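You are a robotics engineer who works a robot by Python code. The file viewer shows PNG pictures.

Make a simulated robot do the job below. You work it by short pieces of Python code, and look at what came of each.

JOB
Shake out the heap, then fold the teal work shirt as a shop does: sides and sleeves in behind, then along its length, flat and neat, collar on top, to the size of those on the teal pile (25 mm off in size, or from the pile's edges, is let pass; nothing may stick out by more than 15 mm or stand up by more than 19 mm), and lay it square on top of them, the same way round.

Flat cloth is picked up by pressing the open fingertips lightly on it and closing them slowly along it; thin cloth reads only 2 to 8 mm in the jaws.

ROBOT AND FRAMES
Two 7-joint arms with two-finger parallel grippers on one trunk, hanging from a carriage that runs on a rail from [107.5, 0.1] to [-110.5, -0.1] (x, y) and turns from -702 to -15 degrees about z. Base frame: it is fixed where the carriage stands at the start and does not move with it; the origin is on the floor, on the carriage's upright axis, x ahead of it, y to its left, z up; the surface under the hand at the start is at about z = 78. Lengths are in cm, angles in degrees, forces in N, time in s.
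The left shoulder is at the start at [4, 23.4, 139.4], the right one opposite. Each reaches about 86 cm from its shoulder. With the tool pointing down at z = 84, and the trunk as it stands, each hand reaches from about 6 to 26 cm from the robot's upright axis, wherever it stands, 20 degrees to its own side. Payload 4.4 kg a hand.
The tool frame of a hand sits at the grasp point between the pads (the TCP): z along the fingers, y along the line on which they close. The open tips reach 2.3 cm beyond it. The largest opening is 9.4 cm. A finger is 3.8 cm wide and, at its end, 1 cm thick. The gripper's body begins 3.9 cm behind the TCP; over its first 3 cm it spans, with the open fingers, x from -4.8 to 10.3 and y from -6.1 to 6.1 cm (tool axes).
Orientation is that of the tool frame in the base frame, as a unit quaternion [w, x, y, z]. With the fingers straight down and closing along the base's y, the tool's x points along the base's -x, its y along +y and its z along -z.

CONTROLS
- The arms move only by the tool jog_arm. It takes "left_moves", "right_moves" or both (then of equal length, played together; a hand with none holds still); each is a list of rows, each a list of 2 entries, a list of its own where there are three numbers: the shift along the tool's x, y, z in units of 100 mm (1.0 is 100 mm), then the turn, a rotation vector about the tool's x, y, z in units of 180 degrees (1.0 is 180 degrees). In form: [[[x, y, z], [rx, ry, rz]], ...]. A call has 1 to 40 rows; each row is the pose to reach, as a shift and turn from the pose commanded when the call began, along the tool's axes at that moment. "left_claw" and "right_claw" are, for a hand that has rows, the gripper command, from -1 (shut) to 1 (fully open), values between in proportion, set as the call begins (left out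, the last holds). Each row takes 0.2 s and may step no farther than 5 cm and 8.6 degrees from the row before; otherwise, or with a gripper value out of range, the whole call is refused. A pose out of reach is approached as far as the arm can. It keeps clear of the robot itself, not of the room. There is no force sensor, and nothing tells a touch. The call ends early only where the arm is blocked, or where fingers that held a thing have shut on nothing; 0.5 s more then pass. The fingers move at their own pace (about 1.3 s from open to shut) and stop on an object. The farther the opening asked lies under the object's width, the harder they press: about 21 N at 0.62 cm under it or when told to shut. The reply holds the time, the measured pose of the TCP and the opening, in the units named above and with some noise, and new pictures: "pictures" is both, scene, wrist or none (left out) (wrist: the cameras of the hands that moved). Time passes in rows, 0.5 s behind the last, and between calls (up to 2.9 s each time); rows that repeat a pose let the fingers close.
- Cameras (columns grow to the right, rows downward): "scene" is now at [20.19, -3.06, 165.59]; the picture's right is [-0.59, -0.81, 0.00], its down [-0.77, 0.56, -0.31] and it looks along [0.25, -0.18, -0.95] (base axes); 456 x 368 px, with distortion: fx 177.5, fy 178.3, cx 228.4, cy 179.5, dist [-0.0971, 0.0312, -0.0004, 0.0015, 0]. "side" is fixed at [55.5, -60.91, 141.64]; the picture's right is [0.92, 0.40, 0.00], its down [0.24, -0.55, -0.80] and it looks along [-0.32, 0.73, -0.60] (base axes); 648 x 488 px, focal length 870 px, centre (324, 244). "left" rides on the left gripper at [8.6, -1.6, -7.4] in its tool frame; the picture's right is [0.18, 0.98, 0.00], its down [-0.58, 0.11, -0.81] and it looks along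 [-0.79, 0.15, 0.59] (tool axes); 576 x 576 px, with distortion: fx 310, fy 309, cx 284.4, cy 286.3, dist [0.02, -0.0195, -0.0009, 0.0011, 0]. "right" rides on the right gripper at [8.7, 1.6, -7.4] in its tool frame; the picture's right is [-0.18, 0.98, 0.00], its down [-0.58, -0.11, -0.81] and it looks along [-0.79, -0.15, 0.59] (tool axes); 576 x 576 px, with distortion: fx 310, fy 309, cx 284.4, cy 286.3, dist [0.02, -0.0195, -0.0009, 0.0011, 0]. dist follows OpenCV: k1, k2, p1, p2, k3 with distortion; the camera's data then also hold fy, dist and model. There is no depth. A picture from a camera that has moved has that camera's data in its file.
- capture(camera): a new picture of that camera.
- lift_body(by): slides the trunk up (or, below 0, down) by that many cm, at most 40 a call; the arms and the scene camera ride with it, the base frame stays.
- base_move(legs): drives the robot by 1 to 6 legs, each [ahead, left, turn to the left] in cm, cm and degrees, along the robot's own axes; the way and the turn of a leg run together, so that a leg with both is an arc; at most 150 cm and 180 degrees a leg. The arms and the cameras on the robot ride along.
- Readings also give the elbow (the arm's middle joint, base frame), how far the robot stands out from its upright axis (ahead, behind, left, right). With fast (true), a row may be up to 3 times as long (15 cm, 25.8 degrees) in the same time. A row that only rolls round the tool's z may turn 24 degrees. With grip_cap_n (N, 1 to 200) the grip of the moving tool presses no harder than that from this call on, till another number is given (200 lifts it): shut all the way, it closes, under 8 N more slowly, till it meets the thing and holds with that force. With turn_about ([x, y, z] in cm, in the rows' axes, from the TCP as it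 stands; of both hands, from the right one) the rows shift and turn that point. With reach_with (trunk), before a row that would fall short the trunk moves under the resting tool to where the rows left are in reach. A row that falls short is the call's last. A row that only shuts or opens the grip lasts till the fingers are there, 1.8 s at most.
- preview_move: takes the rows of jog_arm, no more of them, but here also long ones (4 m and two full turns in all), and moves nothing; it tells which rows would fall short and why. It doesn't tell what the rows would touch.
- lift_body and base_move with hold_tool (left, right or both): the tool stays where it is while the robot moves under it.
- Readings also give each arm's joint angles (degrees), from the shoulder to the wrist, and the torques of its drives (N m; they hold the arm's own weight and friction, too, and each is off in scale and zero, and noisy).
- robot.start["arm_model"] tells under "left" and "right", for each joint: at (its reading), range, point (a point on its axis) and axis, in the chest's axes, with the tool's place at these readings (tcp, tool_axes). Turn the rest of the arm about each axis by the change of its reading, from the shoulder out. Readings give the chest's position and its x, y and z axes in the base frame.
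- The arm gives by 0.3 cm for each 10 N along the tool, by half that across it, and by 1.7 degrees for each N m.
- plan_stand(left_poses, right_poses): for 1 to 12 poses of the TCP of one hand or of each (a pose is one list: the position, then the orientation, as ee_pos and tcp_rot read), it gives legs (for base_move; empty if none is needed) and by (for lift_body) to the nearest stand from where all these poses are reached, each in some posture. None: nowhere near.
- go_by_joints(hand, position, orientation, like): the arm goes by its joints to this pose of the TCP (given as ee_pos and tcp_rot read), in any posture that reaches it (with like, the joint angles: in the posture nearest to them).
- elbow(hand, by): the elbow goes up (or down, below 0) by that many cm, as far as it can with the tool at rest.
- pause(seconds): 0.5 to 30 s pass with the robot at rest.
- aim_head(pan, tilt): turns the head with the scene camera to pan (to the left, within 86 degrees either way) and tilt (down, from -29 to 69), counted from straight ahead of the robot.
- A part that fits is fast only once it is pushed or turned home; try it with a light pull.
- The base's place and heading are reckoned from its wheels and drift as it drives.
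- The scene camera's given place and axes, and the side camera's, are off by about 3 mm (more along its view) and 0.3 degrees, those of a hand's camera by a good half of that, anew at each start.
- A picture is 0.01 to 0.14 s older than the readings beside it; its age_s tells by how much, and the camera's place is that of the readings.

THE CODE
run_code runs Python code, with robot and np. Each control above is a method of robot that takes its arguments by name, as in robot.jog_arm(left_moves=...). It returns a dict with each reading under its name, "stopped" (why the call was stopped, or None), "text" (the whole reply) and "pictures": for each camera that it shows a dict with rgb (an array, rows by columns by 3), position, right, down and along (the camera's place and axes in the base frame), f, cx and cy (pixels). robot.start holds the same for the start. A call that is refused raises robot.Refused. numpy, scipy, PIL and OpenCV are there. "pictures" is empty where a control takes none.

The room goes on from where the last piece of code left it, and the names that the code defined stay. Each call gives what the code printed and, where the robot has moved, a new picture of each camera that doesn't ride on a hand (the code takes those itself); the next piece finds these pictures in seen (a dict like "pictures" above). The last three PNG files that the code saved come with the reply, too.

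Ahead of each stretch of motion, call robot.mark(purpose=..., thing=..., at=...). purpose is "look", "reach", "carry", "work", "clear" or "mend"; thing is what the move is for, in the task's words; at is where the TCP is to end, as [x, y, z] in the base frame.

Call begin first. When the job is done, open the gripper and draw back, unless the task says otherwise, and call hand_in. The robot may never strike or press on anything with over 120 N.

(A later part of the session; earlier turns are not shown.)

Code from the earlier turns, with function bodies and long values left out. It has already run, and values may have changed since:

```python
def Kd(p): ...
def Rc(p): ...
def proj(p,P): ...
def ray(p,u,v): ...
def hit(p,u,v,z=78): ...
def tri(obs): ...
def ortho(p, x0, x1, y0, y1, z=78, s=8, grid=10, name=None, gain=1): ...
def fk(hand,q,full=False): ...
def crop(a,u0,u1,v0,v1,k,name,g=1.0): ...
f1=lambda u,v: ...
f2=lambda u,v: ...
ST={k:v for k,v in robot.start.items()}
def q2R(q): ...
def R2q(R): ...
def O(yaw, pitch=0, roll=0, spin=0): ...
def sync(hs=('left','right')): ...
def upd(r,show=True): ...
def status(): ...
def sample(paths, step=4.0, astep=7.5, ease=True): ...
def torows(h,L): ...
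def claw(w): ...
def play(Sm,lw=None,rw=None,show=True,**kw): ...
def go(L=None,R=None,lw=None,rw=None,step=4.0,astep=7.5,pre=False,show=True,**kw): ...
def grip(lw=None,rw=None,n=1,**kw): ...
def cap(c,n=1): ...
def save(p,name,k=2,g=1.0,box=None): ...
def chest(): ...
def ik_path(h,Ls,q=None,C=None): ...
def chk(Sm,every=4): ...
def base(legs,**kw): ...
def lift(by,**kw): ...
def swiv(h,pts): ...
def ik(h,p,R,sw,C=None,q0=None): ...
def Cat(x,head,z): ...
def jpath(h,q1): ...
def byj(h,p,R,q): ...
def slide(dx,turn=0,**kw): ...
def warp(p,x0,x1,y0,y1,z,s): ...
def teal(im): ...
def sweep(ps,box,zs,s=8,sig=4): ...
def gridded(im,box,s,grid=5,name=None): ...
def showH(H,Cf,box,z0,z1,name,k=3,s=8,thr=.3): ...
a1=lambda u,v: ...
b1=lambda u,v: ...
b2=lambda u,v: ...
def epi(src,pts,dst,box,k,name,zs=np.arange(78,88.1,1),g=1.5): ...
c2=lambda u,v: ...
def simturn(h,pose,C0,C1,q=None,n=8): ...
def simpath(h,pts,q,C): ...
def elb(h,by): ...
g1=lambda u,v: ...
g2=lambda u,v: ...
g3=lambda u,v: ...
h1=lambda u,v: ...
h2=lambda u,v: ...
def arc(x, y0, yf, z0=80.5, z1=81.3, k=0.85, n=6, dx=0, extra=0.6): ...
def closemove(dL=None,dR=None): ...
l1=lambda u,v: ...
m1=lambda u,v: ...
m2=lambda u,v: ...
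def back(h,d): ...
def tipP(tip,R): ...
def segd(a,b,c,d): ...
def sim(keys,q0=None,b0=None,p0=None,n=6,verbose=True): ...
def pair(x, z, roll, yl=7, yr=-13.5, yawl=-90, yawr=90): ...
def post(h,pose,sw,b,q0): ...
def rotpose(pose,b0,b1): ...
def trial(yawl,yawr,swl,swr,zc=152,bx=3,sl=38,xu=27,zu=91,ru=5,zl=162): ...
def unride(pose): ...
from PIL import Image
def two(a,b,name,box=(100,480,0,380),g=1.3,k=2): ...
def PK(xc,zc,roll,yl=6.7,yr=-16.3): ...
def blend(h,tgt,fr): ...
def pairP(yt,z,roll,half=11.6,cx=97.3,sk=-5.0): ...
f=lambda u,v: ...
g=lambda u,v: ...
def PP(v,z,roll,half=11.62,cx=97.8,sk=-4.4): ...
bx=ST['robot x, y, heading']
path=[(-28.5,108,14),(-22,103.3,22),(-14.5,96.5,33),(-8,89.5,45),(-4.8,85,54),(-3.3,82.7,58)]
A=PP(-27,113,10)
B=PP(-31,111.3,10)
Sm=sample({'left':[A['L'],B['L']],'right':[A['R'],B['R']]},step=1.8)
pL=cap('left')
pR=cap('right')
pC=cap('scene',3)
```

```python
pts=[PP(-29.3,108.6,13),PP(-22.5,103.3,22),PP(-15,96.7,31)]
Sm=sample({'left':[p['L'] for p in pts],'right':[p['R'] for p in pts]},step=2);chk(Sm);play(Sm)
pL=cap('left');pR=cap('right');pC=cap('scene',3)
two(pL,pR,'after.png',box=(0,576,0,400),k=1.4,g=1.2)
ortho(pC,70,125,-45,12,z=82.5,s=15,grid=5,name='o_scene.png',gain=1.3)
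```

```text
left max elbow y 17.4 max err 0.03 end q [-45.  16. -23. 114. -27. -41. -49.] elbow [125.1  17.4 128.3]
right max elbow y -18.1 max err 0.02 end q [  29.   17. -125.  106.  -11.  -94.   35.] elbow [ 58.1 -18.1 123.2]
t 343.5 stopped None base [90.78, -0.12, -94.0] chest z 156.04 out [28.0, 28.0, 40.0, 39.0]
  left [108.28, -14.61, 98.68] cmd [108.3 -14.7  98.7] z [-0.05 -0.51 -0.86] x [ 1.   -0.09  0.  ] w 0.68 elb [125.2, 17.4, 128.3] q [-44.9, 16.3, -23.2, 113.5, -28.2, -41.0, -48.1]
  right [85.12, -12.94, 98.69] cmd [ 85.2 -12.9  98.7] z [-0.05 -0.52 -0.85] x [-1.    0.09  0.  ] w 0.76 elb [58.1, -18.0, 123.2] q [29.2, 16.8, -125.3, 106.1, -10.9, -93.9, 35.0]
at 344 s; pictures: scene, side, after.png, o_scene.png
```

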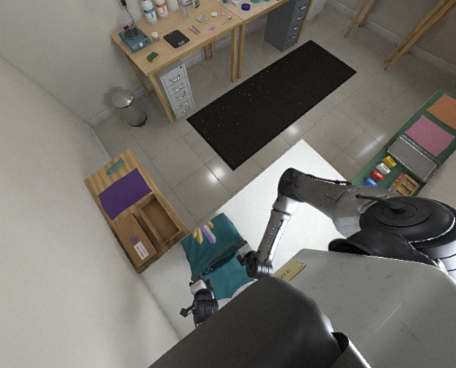

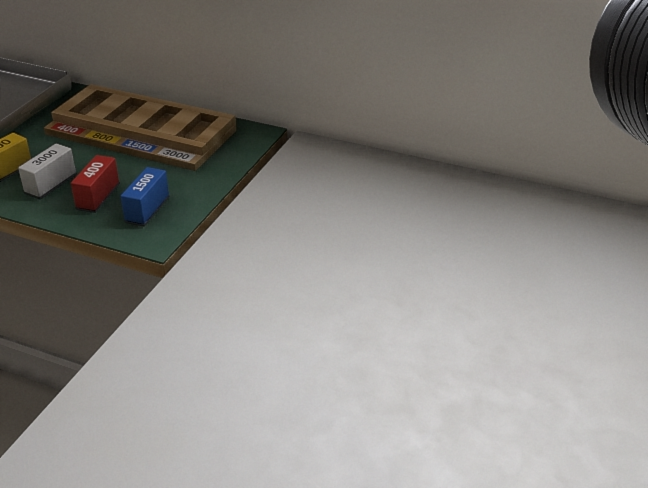

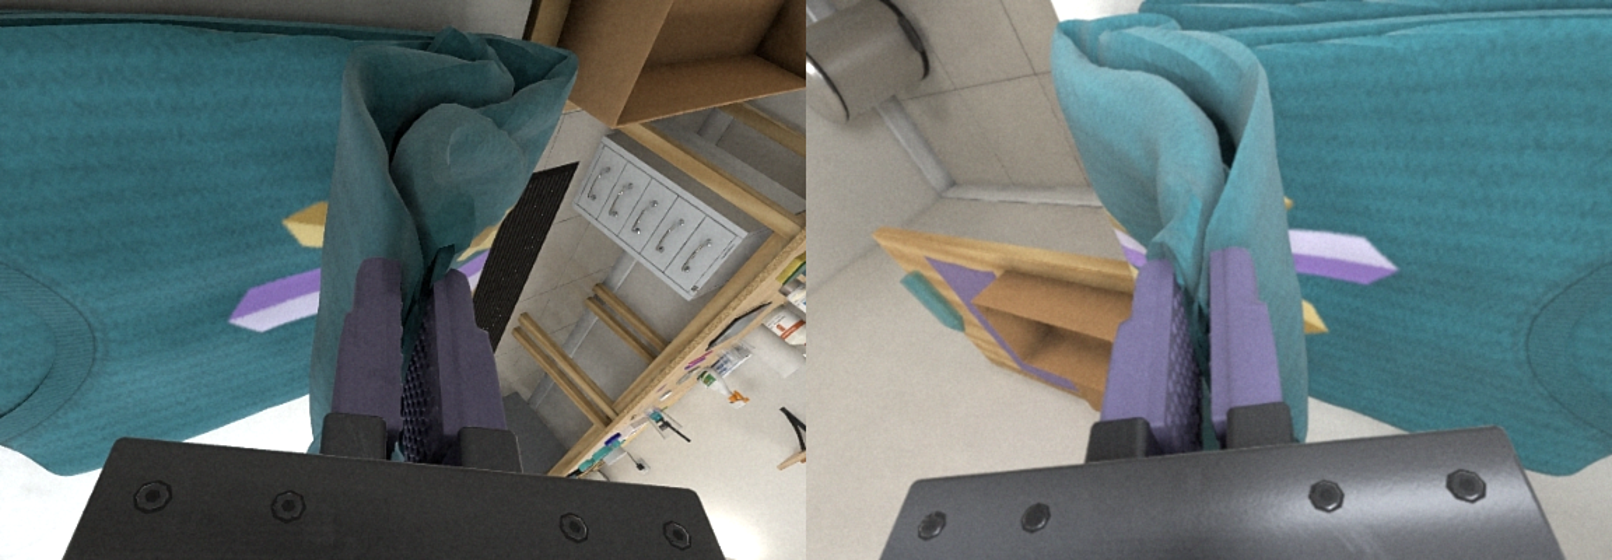

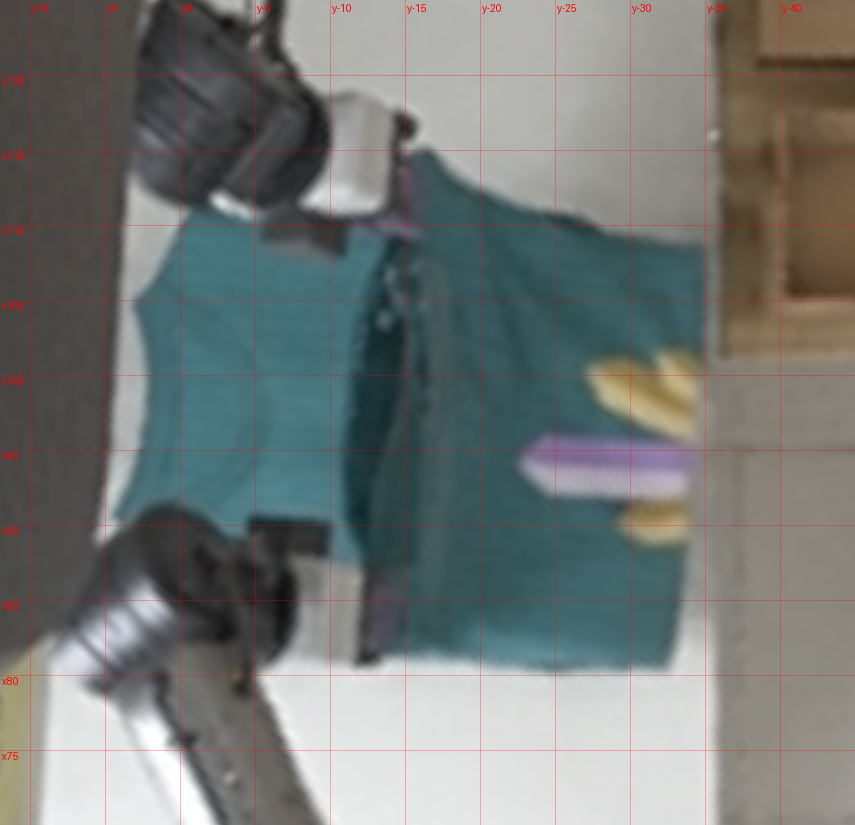

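```python
pts=[PP(-9,90.5,42),PP(-5.3,86.2,50)]
Sm=sample({'left':[p['L'] for p in pts],'right':[p['R'] for p in pts]},step=1.8,astep=4);chk(Sm)
r=robot.preview_move(left_moves=torows('left',Sm['left']),right_moves=torows('right',Sm['right']));print(r['text'][:600])
```

```text
left max elbow y 21.9 max err 0.04 end q [-44. -21.  24.  74. -57.  32. -59.] elbow [103.6  17.7 128.6]
right max elbow y -5.7 max err 0.05 end q [   8.    4. -134.   66.  -30.  -95.   52.] elbow [ 66.8  -5.7 118.6]
every row is in reach
at 344 s; pictures: scene, side
```

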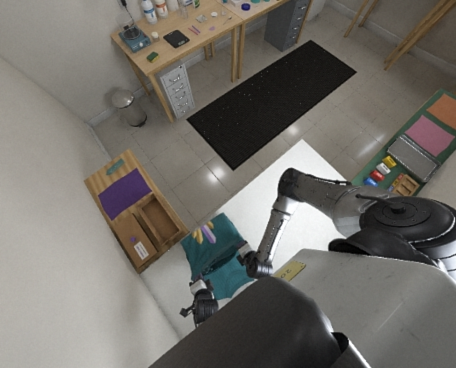

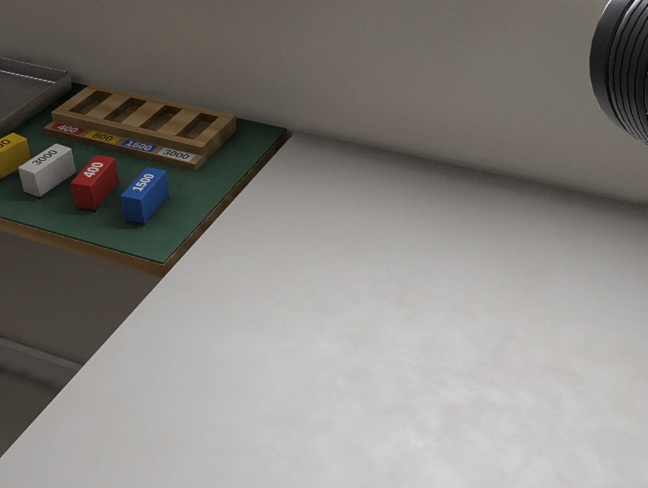

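```python
play(Sm)
pL=cap('left');pR=cap('right');pC=cap('scene',3)
two(pL,pR,'after.png',box=(0,576,0,400),k=1.4,g=1.2)
ortho(pC,70,125,-45,12,z=82.5,s=15,grid=5,name='o_scene.png',gain=1.3)
```

```text
t 347.2 stopped None base [90.78, -0.12, -94.0] chest z 156.01 out [27.0, 26.0, 40.0, 34.0]
  left [109.08, -4.46, 87.67] cmd [109.1  -4.4  87.7] z [-0.07 -0.76 -0.65] x [ 1.   -0.09 -0.  ] w 0.68 elb [124.7, 15.3, 126.5] q [-40.1, 16.5, -35.9, 74.6, -111.2, -37.7, 41.6]
  right [85.81, -2.68, 87.58] cmd [86.  -2.6 87.7] z [-0.07 -0.76 -0.64] x [-1.    0.09 -0.  ] w 0.72 elb [65.0, -3.1, 118.5] q [4.0, 7.9, -123.6, 65.4, -39.8, -90.9, 47.1]
at 347 s; pictures: scene, side, after.png, o_scene.png
```

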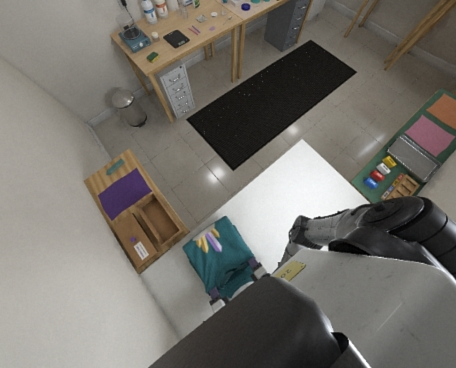

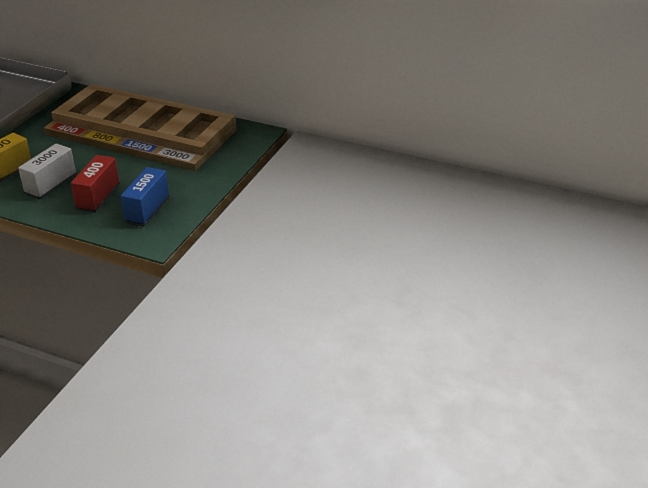

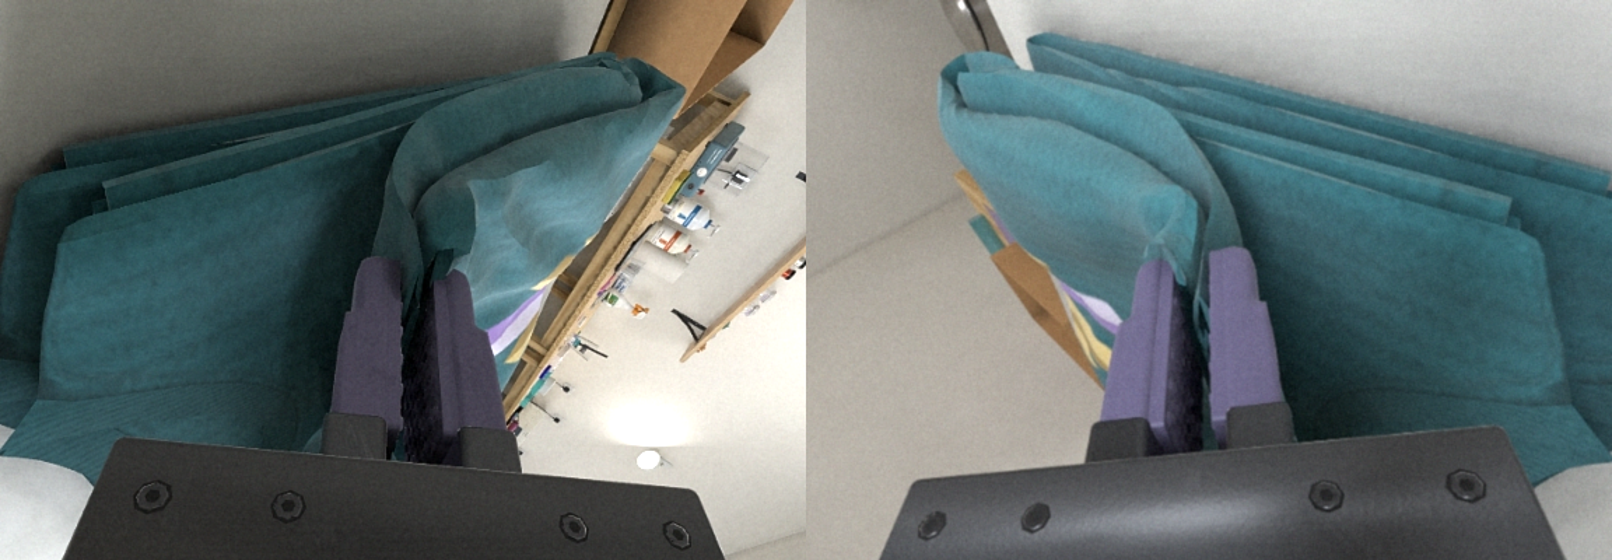

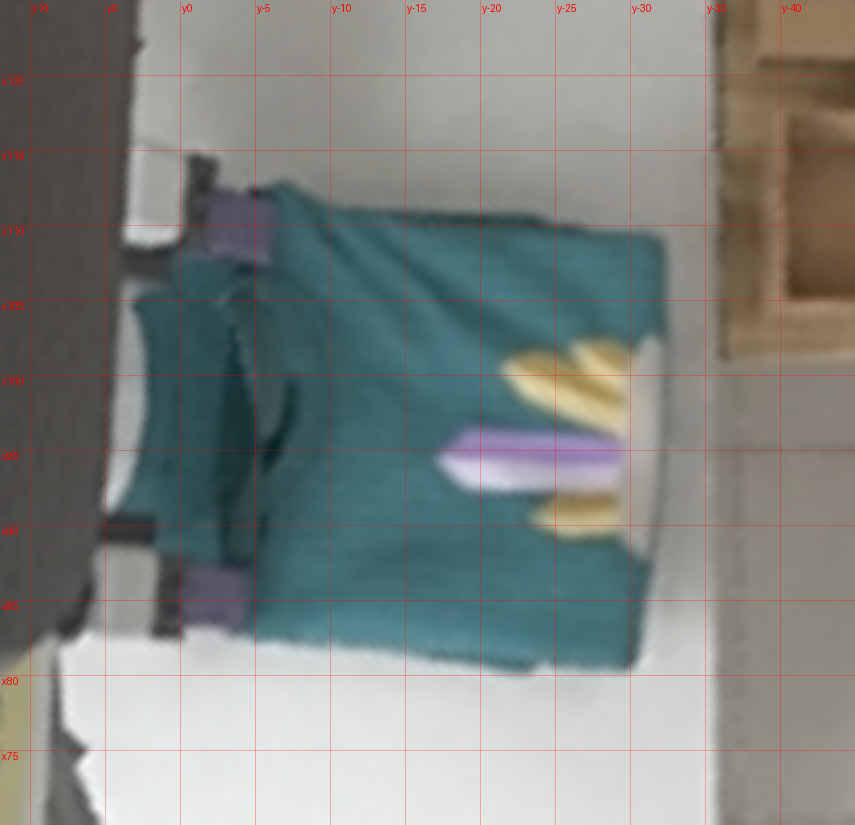

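```python
pts=[PP(-3.7,84.5,56),PP(-2.7,83.0,61)]
Sm=sample({'left':[p['L'] for p in pts],'right':[p['R'] for p in pts]},step=1.5,astep=4);chk(Sm)
sim([dict(n='a',**pts[0]),dict(n='b',**pts[1]),dict(n='out',**PP(2.5,84.5,61))])
r=robot.preview_move(left_moves=torows('left',Sm['left']),right_moves=torows('right',Sm['right']));print(r['text'][:600])
```

```text
left max elbow y 14.8 max err 0.01 end q [ -31.   12.  -46.   47. -125.  -60.   64.] elbow [121.  11. 123.]
right max elbow y 3.5 max err 0.04 end q [  -7.   -4. -126.   31.  -46.  -89.   62.] elbow [ 73.1   3.5 119.3]
a        d  23 |l err0.0 E[123, 13, 125] ymax15 xmax125 m27(q1) q[-35, 16, -42, 62, -120, -50, 55] |r err0.0 E[68, 0, 119] ymax0 xmax68 m22(q3) q[-1, 2, -125, 50, -44, -91, 53]
b        d  23 |l err0.0 E[121, 11, 123] ymax13 xmax123 m31(q1) q[-31, 12, -46, 47, -125, -60, 65] |r err0.0 E[73, 4, 119] ymax4 xmax73 m18(q2) q[-7, -5, -126, 30, -46, -89, 62]
out      d  23 |l err0.0 E[121, 13, 124] ymax13 xmax121 m31(q1) q[-35, 12, -47, 47, -126, -65, 66] |r err0.0 E[74, 7, 120] ymax7 xmax74 m17(q2) q[-12, -6, -127, 28, -47, -92, 63]
every row is in reach
at 347 s; pictures: scene, side
```

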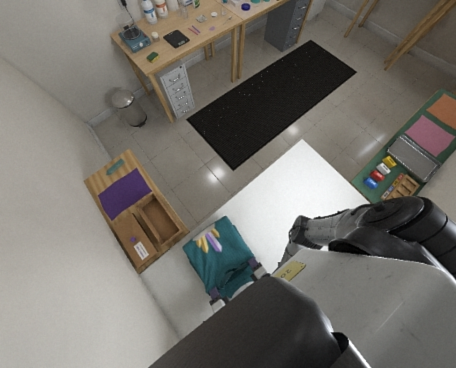

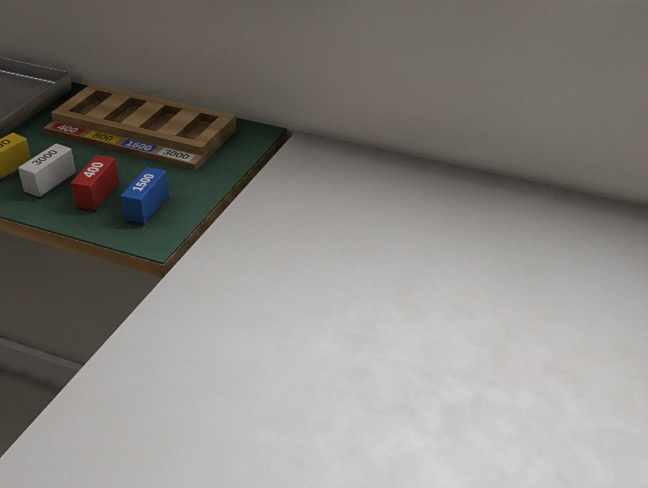

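```python
play(Sm)
pL=cap('left');pR=cap('right');pC=cap('scene',4)
two(pL,pR,'after.png',box=(0,576,0,400),k=1.4,g=1.3)
ortho(pC,70,125,-45,12,z=83,s=15,grid=5,name='o_scene.png',gain=1.3)
```

```text
t 349.2 stopped None base [90.78, -0.12, -94.0] chest z 156.02 out [27.0, 21.0, 37.0, 30.0]
  left [109.32, -1.68, 84.14] cmd [109.4  -1.6  84.1] z [-0.08 -0.87 -0.49] x [ 1.   -0.09  0.  ] w 0.68 elb [121.1, 11.0, 123.0] q [-30.5, 12.1, -46.7, 47.7, -124.6, -60.1, 63.8]
  right [86.13, 0.05, 84.11] cmd [86.2  0.2 84.1] z [-0.08 -0.88 -0.48] x [-1.   0.1  0. ] w 0.76 elb [73.4, 3.7, 119.4] q [-7.3, -4.3, -125.2, 30.2, -47.0, -88.9, 62.4]
at 350 s; pictures: scene, side, after.png, o_scene.png
```

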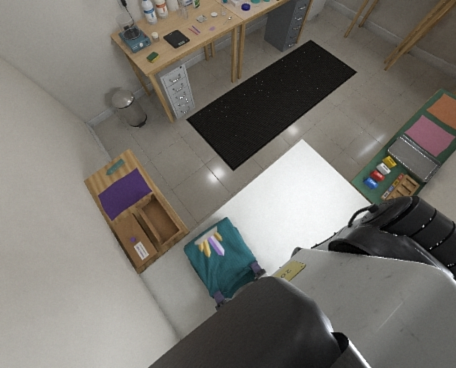

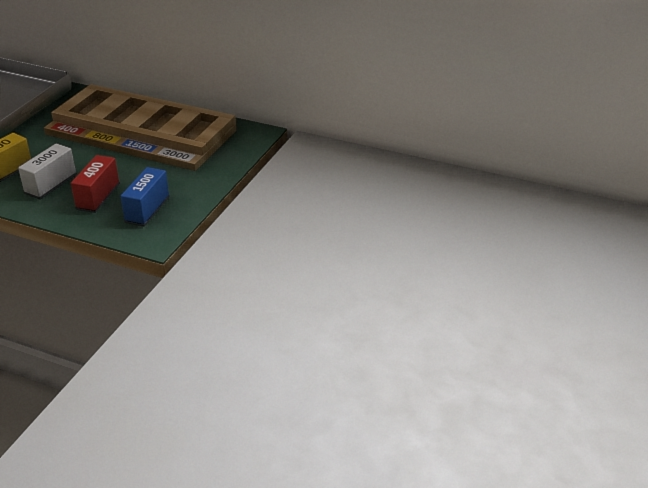

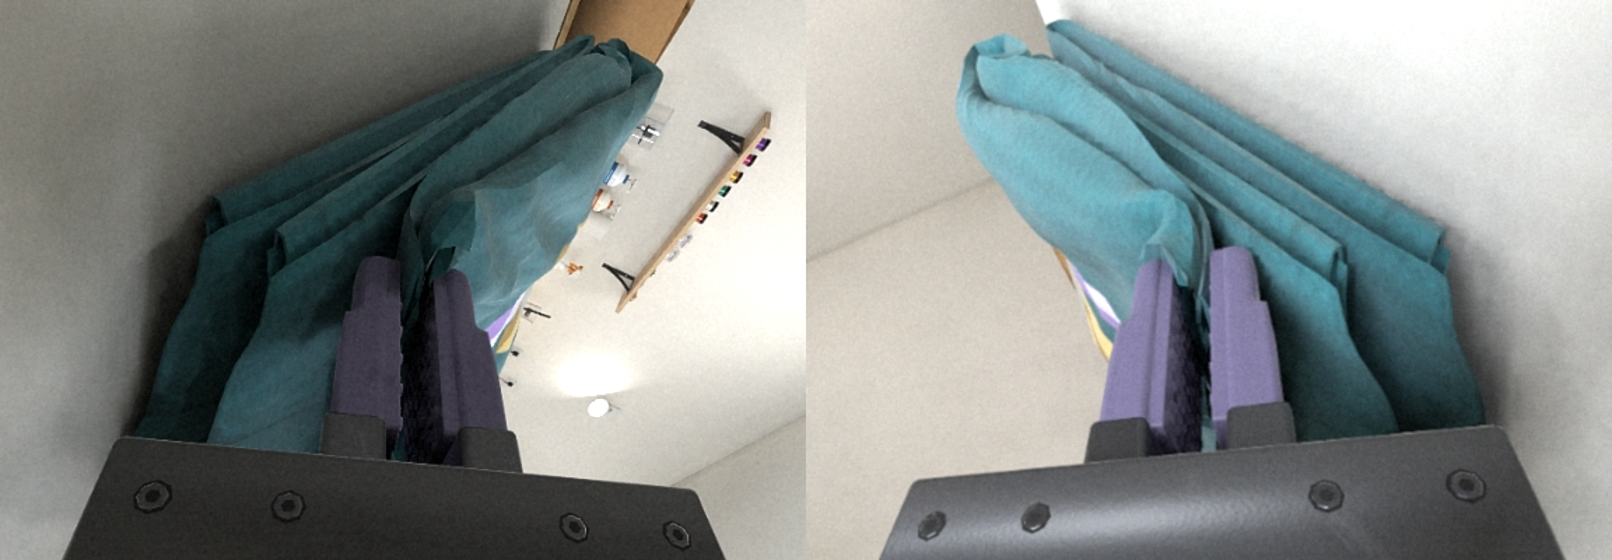

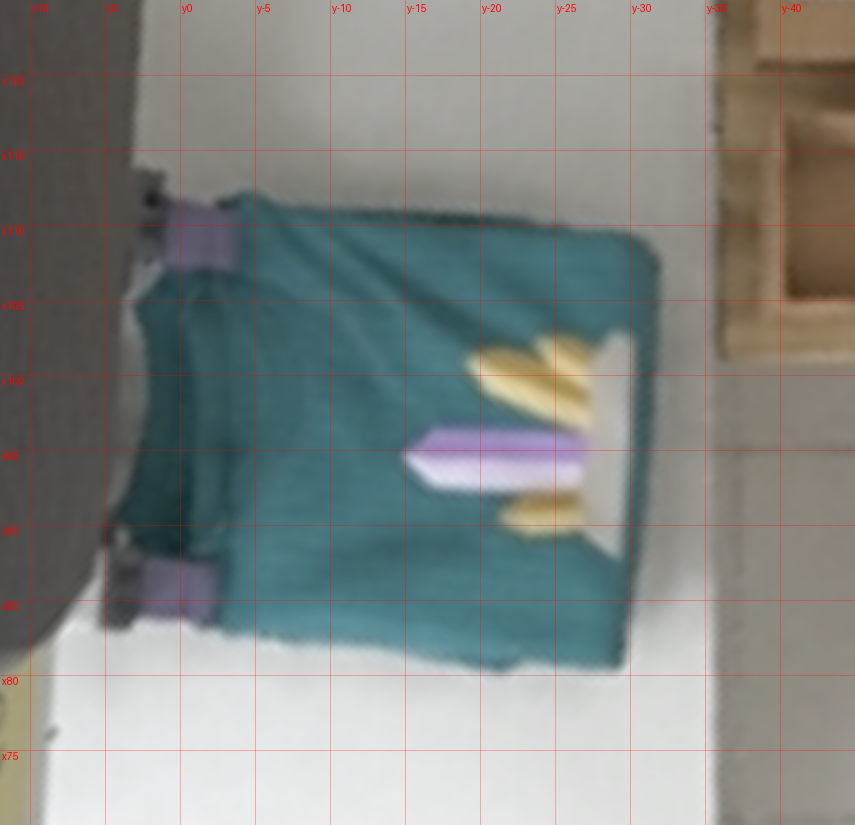

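```python
pL=cap('left',4);pR=cap('right',4)
def rot(p,name,box,ang,k=3,g=1.6):
    a=np.clip(p['rgb'].astype(float)*g,0,255).astype(np.uint8)
    im=Image.fromarray(a[box[2]:box[3],box[0]:box[1]]);im=im.resize((im.width*k,im.height*k),Image.BICUBIC).rotate(ang,expand=True,resample=Image.BICUBIC);im.save(name)
save(pL,'left.png',k=4,box=(240,500,0,290),g=1.8);save(pR,'right.png',k=4,box=(90,350,0,290),g=1.2)
print(pL['position'],pR['position'])
```

```text
[118.59   4.77  86.37] [78.33  8.2  86.25]
at 353 s; pictures: left.png, right.png
```

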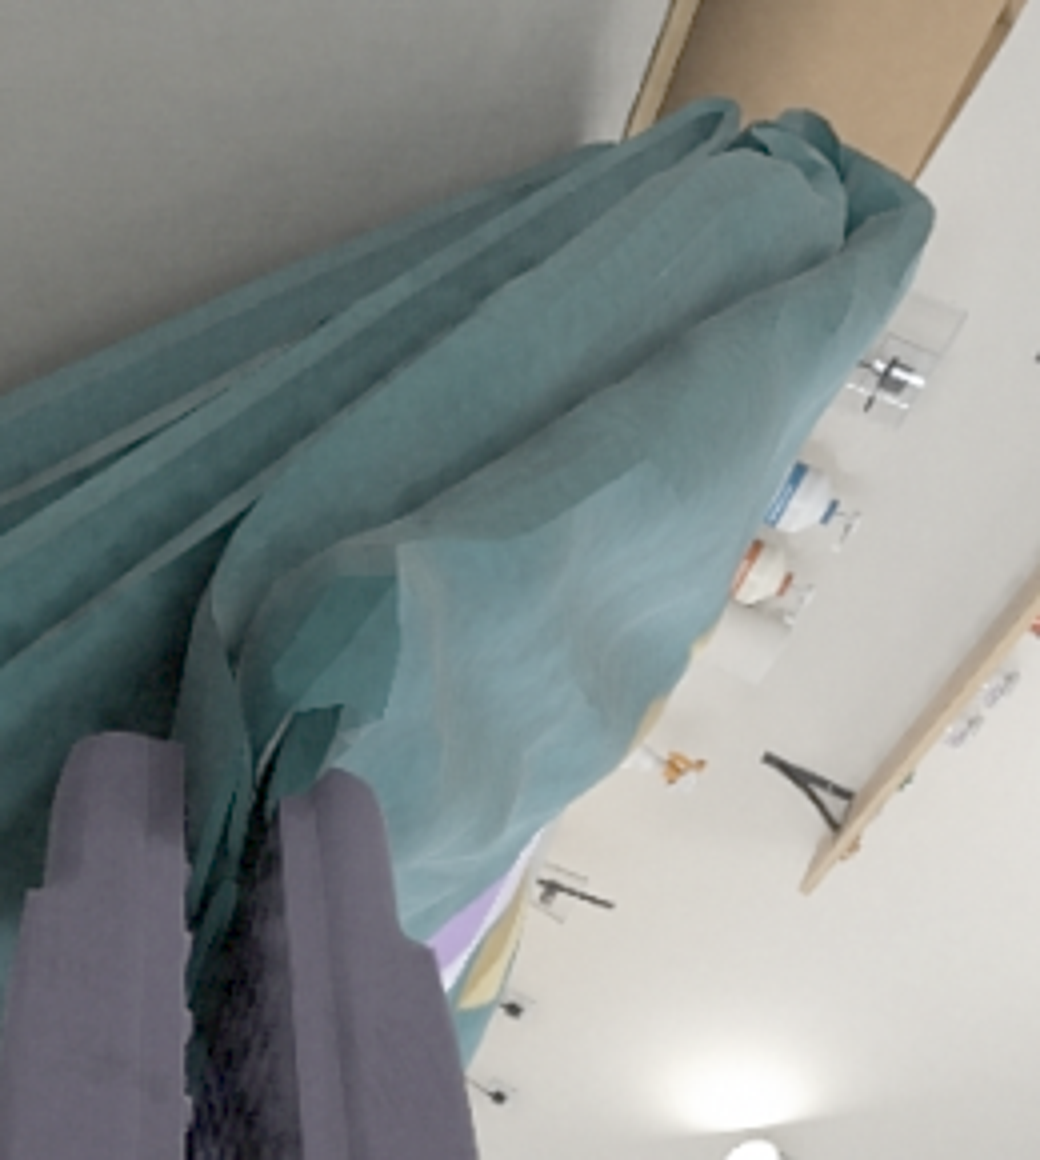

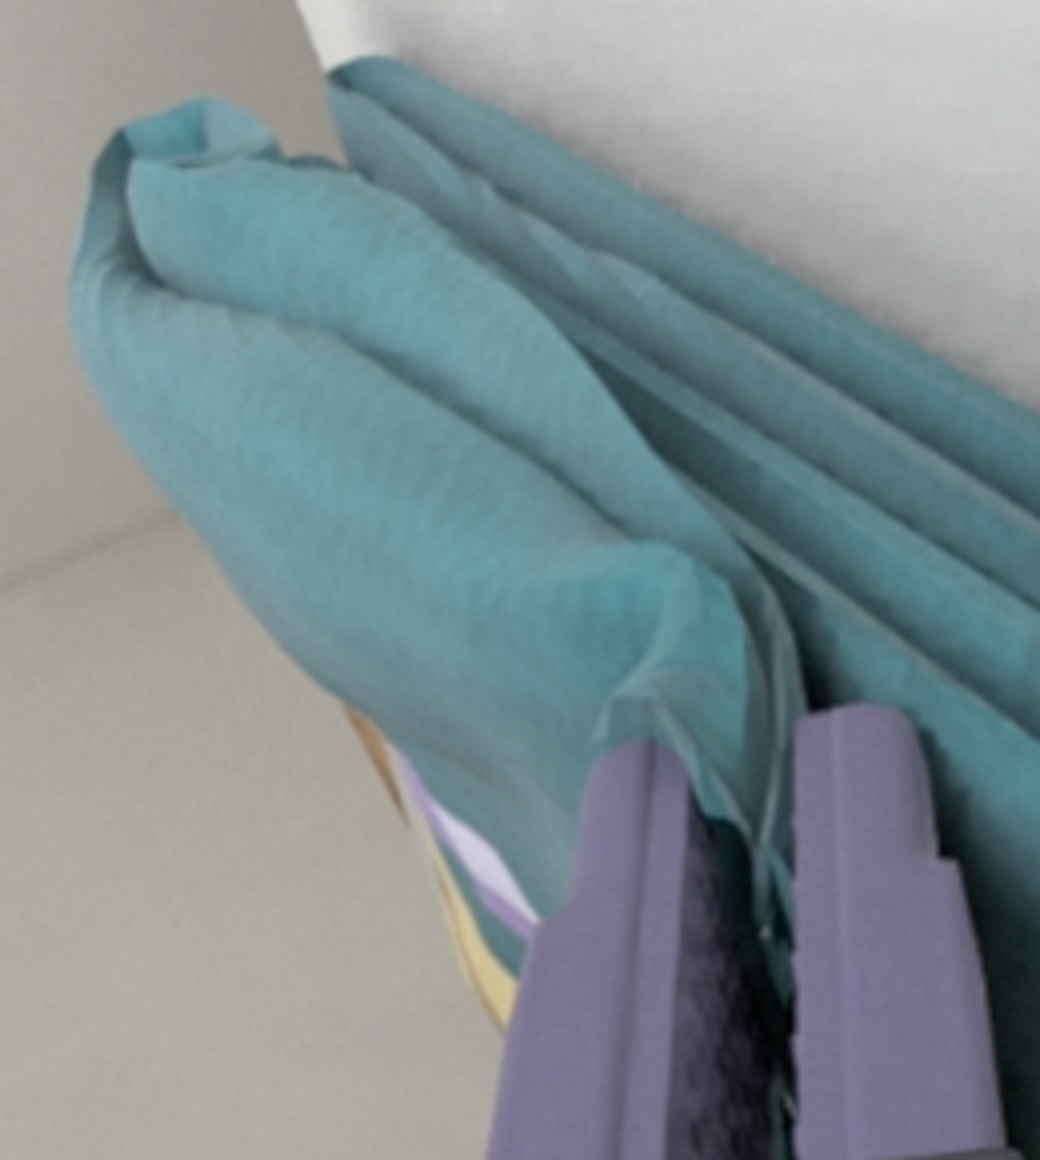

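```python
import cv2
from PIL import ImageDraw
def elev(p,u0,name,v0=-36,v1=8,z0=77,z1=90,s=30,cx=97.8,sk=-4.4,g=1.5,ret=False):
    u=np.array([np.cos(np.radians(sk)),np.sin(np.radians(sk)),0]);w=np.array([-u[1],u[0],0]);c=np.array([cx,0,0])
    V,Z=np.meshgrid(np.arange(v0,v1,1/s),np.arange(z1,z0,-1/s))
    P=c+u0*u+V[...,None]*w+Z[...,None]*np.array([0,0,1.])
    uv=np.nan_to_num(proj(p,P),nan=-10).astype(np.float32)
    a=cv2.remap(p['rgb'],uv[...,0],uv[...,1],cv2.INTER_CUBIC)
    im=Image.fromarray(np.clip(a*float(g),0,255).astype(np.uint8));d=ImageDraw.Draw(im,'RGBA')
    for v in range(int(np.ceil(v0/5))*5,v1,5): d.line([((v-v0)*s,0),((v-v0)*s,im.height)],fill=(255,0,0,110));d.text(((v-v0)*s+2,2),f'v{v}',fill=(255,0,0))
    for z in range(z0,z1): d.line([(0,(z1-z)*s),(im.width,(z1-z)*s)],fill=(255,0,0,60 if z%2 else 110));d.text((2,(z1-z)*s-11),f'{z}',fill=(255,0,0))
    if name: im.save(name)
    return im
def stack(ims,name):
    W=max(i.width for i in ims);im=Image.new('RGB',(W,sum(i.height for i in ims)));y=0
    for i in ims: im.paste(i,(0,y));y+=i.height
    im.save(name)
stack([elev(pL,14,None,g=1.8),elev(pR,-14.3,None,g=1.2)],'elev.png')
```

```text
at 353 s; pictures: elev.png
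```

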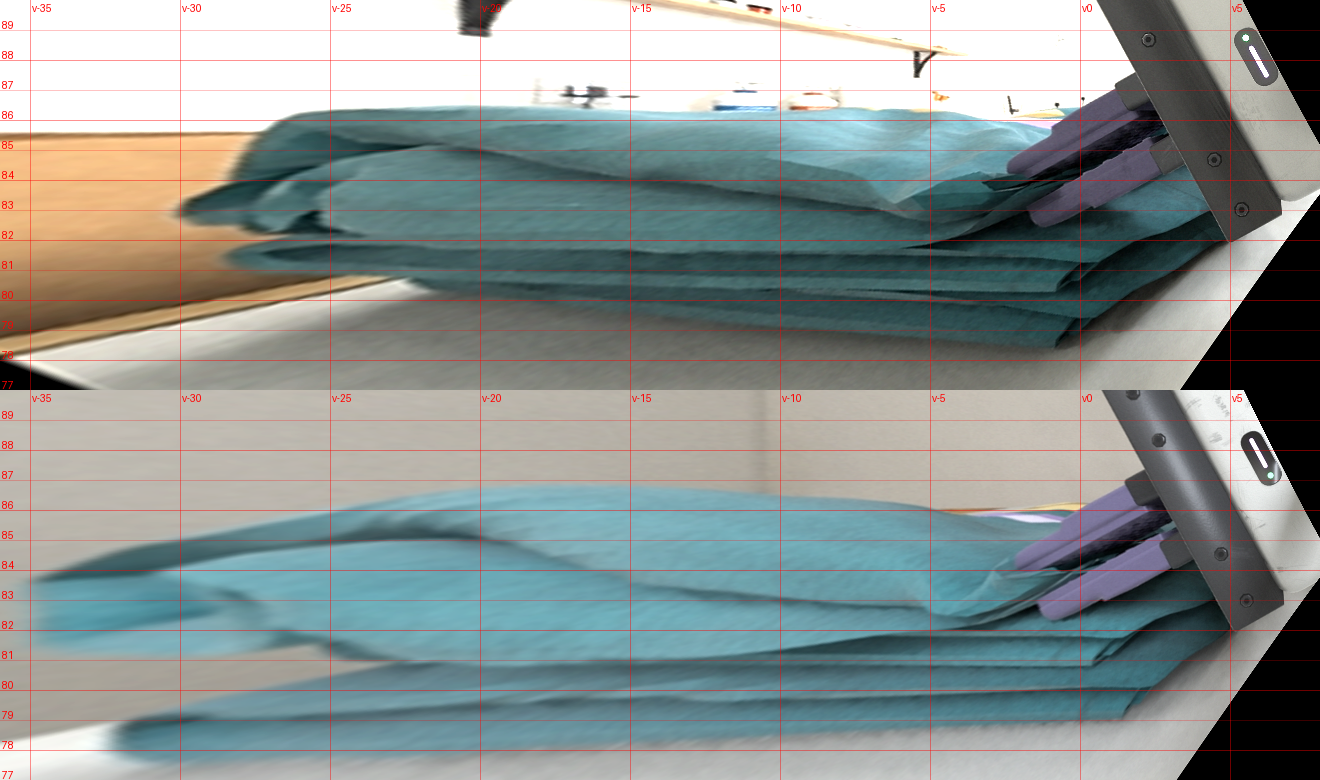

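```python
robot.mark(purpose='clear',thing='folded teal work shirt',at=[97.8,3,86])
A=PP(-3.0,83.65,61)
fr=(0.4,1,1)
play({'left':blend('left',A['L'],fr),'right':blend('right',A['R'],fr)},lw=2.6,rw=2.6)
pL=cap('left',3);pR=cap('right',3);pC=cap('scene',4)
two(pL,pR,'after.png',box=(150,430,100,360),k=2.8,g=1.5)
ortho(pC,70,125,-45,12,z=84,s=15,grid=5,name='o_scene.png',gain=1.3)
```

```text
t 354.0 stopped None base [90.78, -0.12, -94.0] chest z 156.0 out [27.0, 22.0, 38.0, 30.0]
  left [109.27, -1.74, 84.77] cmd [109.3  -1.9  84.8] z [-0.08 -0.87 -0.49] x [ 1.   -0.09  0.  ] w 2.55 elb [121.8, 11.6, 123.4] q [-31.7, 13.0, -46.2, 50.8, -124.0, -59.2, 62.1]
  right [86.11, -0.09, 84.76] cmd [86.2 -0.1 84.8] z [-0.08 -0.87 -0.48] x [-1.    0.09 -0.  ] w 2.51 elb [71.6, 3.2, 119.0] q [-6.4, -1.5, -121.7, 36.5, -50.2, -90.0, 59.0]
at 354 s; pictures: scene, side, after.png, o_scene.png
```

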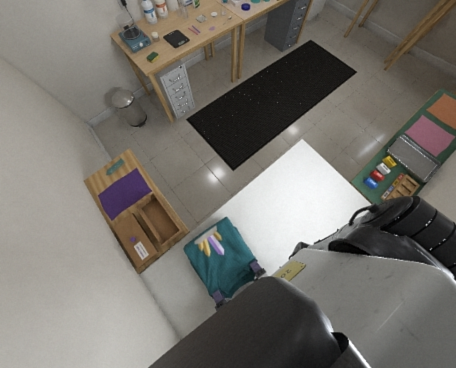

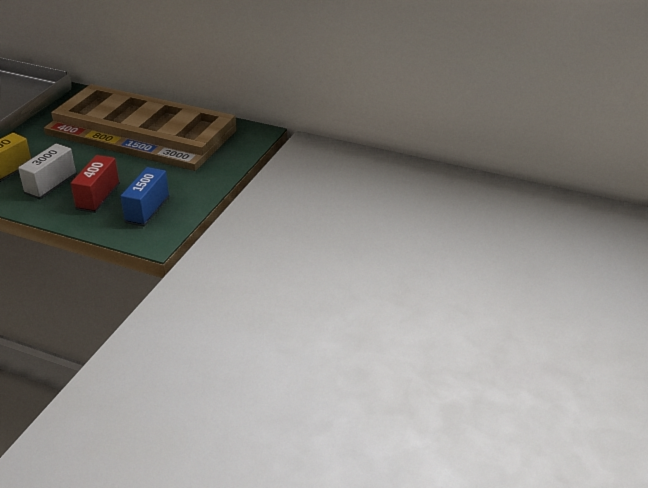

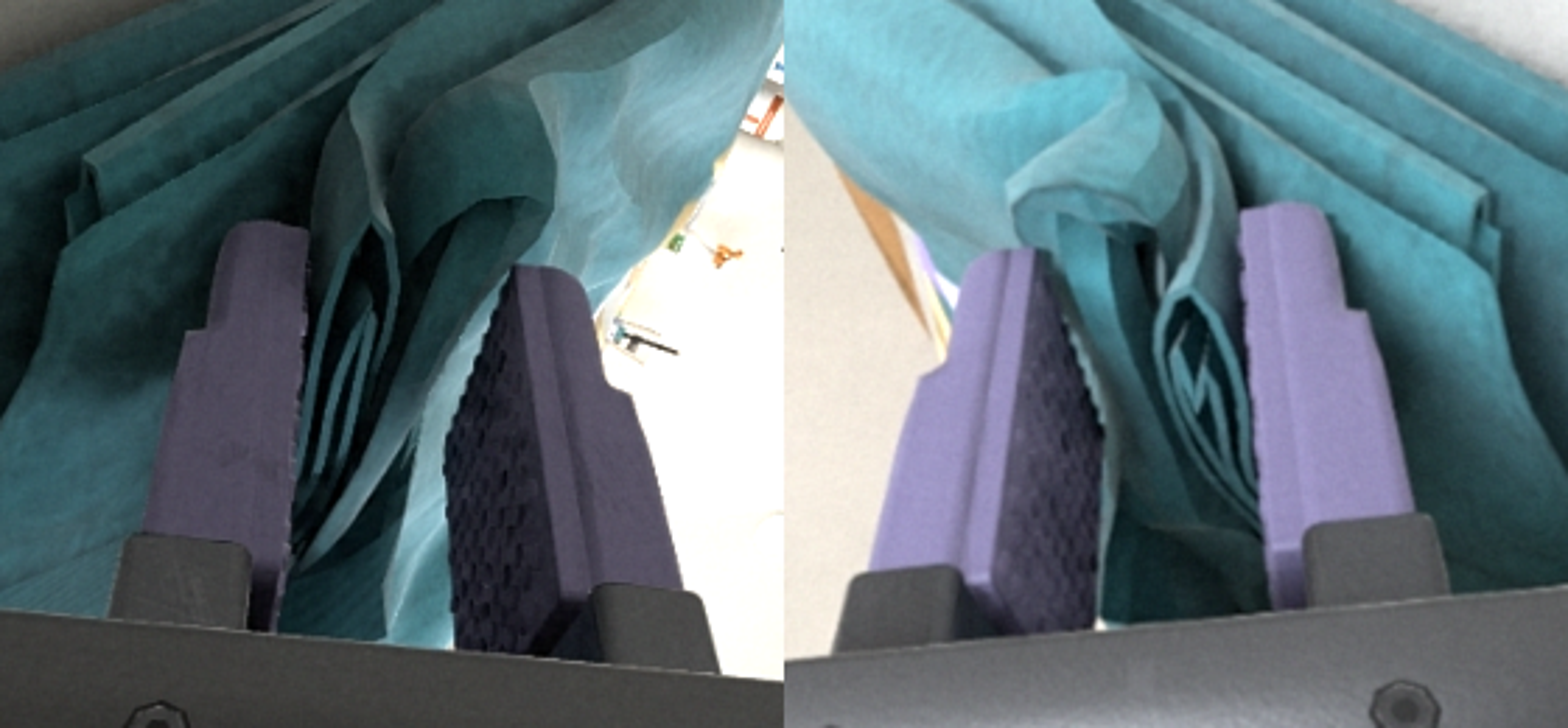

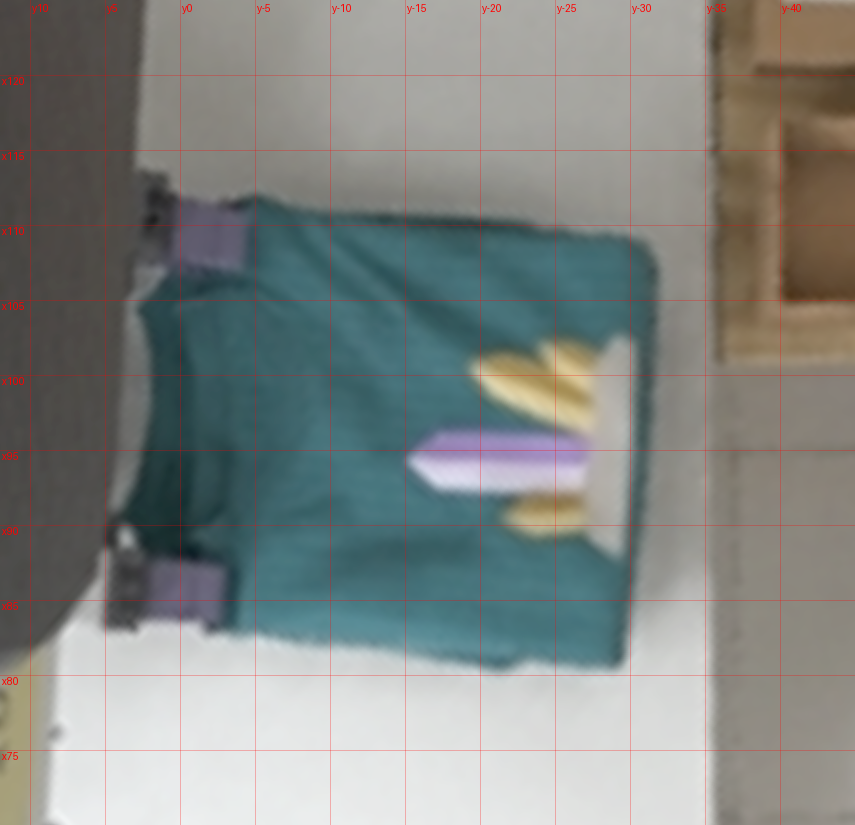

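```python
go(L=[(back('left',4.2)+[0,0.3,-0.4],None)],R=[(back('right',4.2)+[0,0.3,-0.4],None)],step=1.5)
pL=cap('left',3);pR=cap('right',3);pC=cap('scene',4)
two(pL,pR,'after.png',box=(120,460,0,360),k=2.3,g=1.5)
ortho(pC,70,125,-45,12,z=84,s=15,grid=5,name='o_scene.png',gain=1.3)
stack([elev(pL,14,None,g=1.8),elev(pR,-14.3,None,g=1.2)],'elev.png')
```

```text
t 356.3 stopped None base [90.78, -0.12, -94.0] chest z 155.99 out [27.0, 24.0, 39.0, 30.0]
  left [109.53, 2.1, 86.42] cmd [109.7   2.1  86.4] z [-0.08 -0.87 -0.49] x [ 1.   -0.09  0.  ] w 2.58 elb [122.5, 13.7, 124.8] q [-35.6, 14.0, -47.2, 52.9, -124.3, -62.2, 61.6]
  right [86.37, 3.83, 86.36] cmd [86.5  3.9 86.4] z [-0.08 -0.87 -0.48] x [-1.    0.09 -0.  ] w 2.58 elb [71.2, 5.2, 119.4] q [-9.4, -0.7, -122.0, 39.0, -51.8, -94.0, 57.9]
at 356 s; pictures: scene, side, after.png, o_scene.png, elev.png
```

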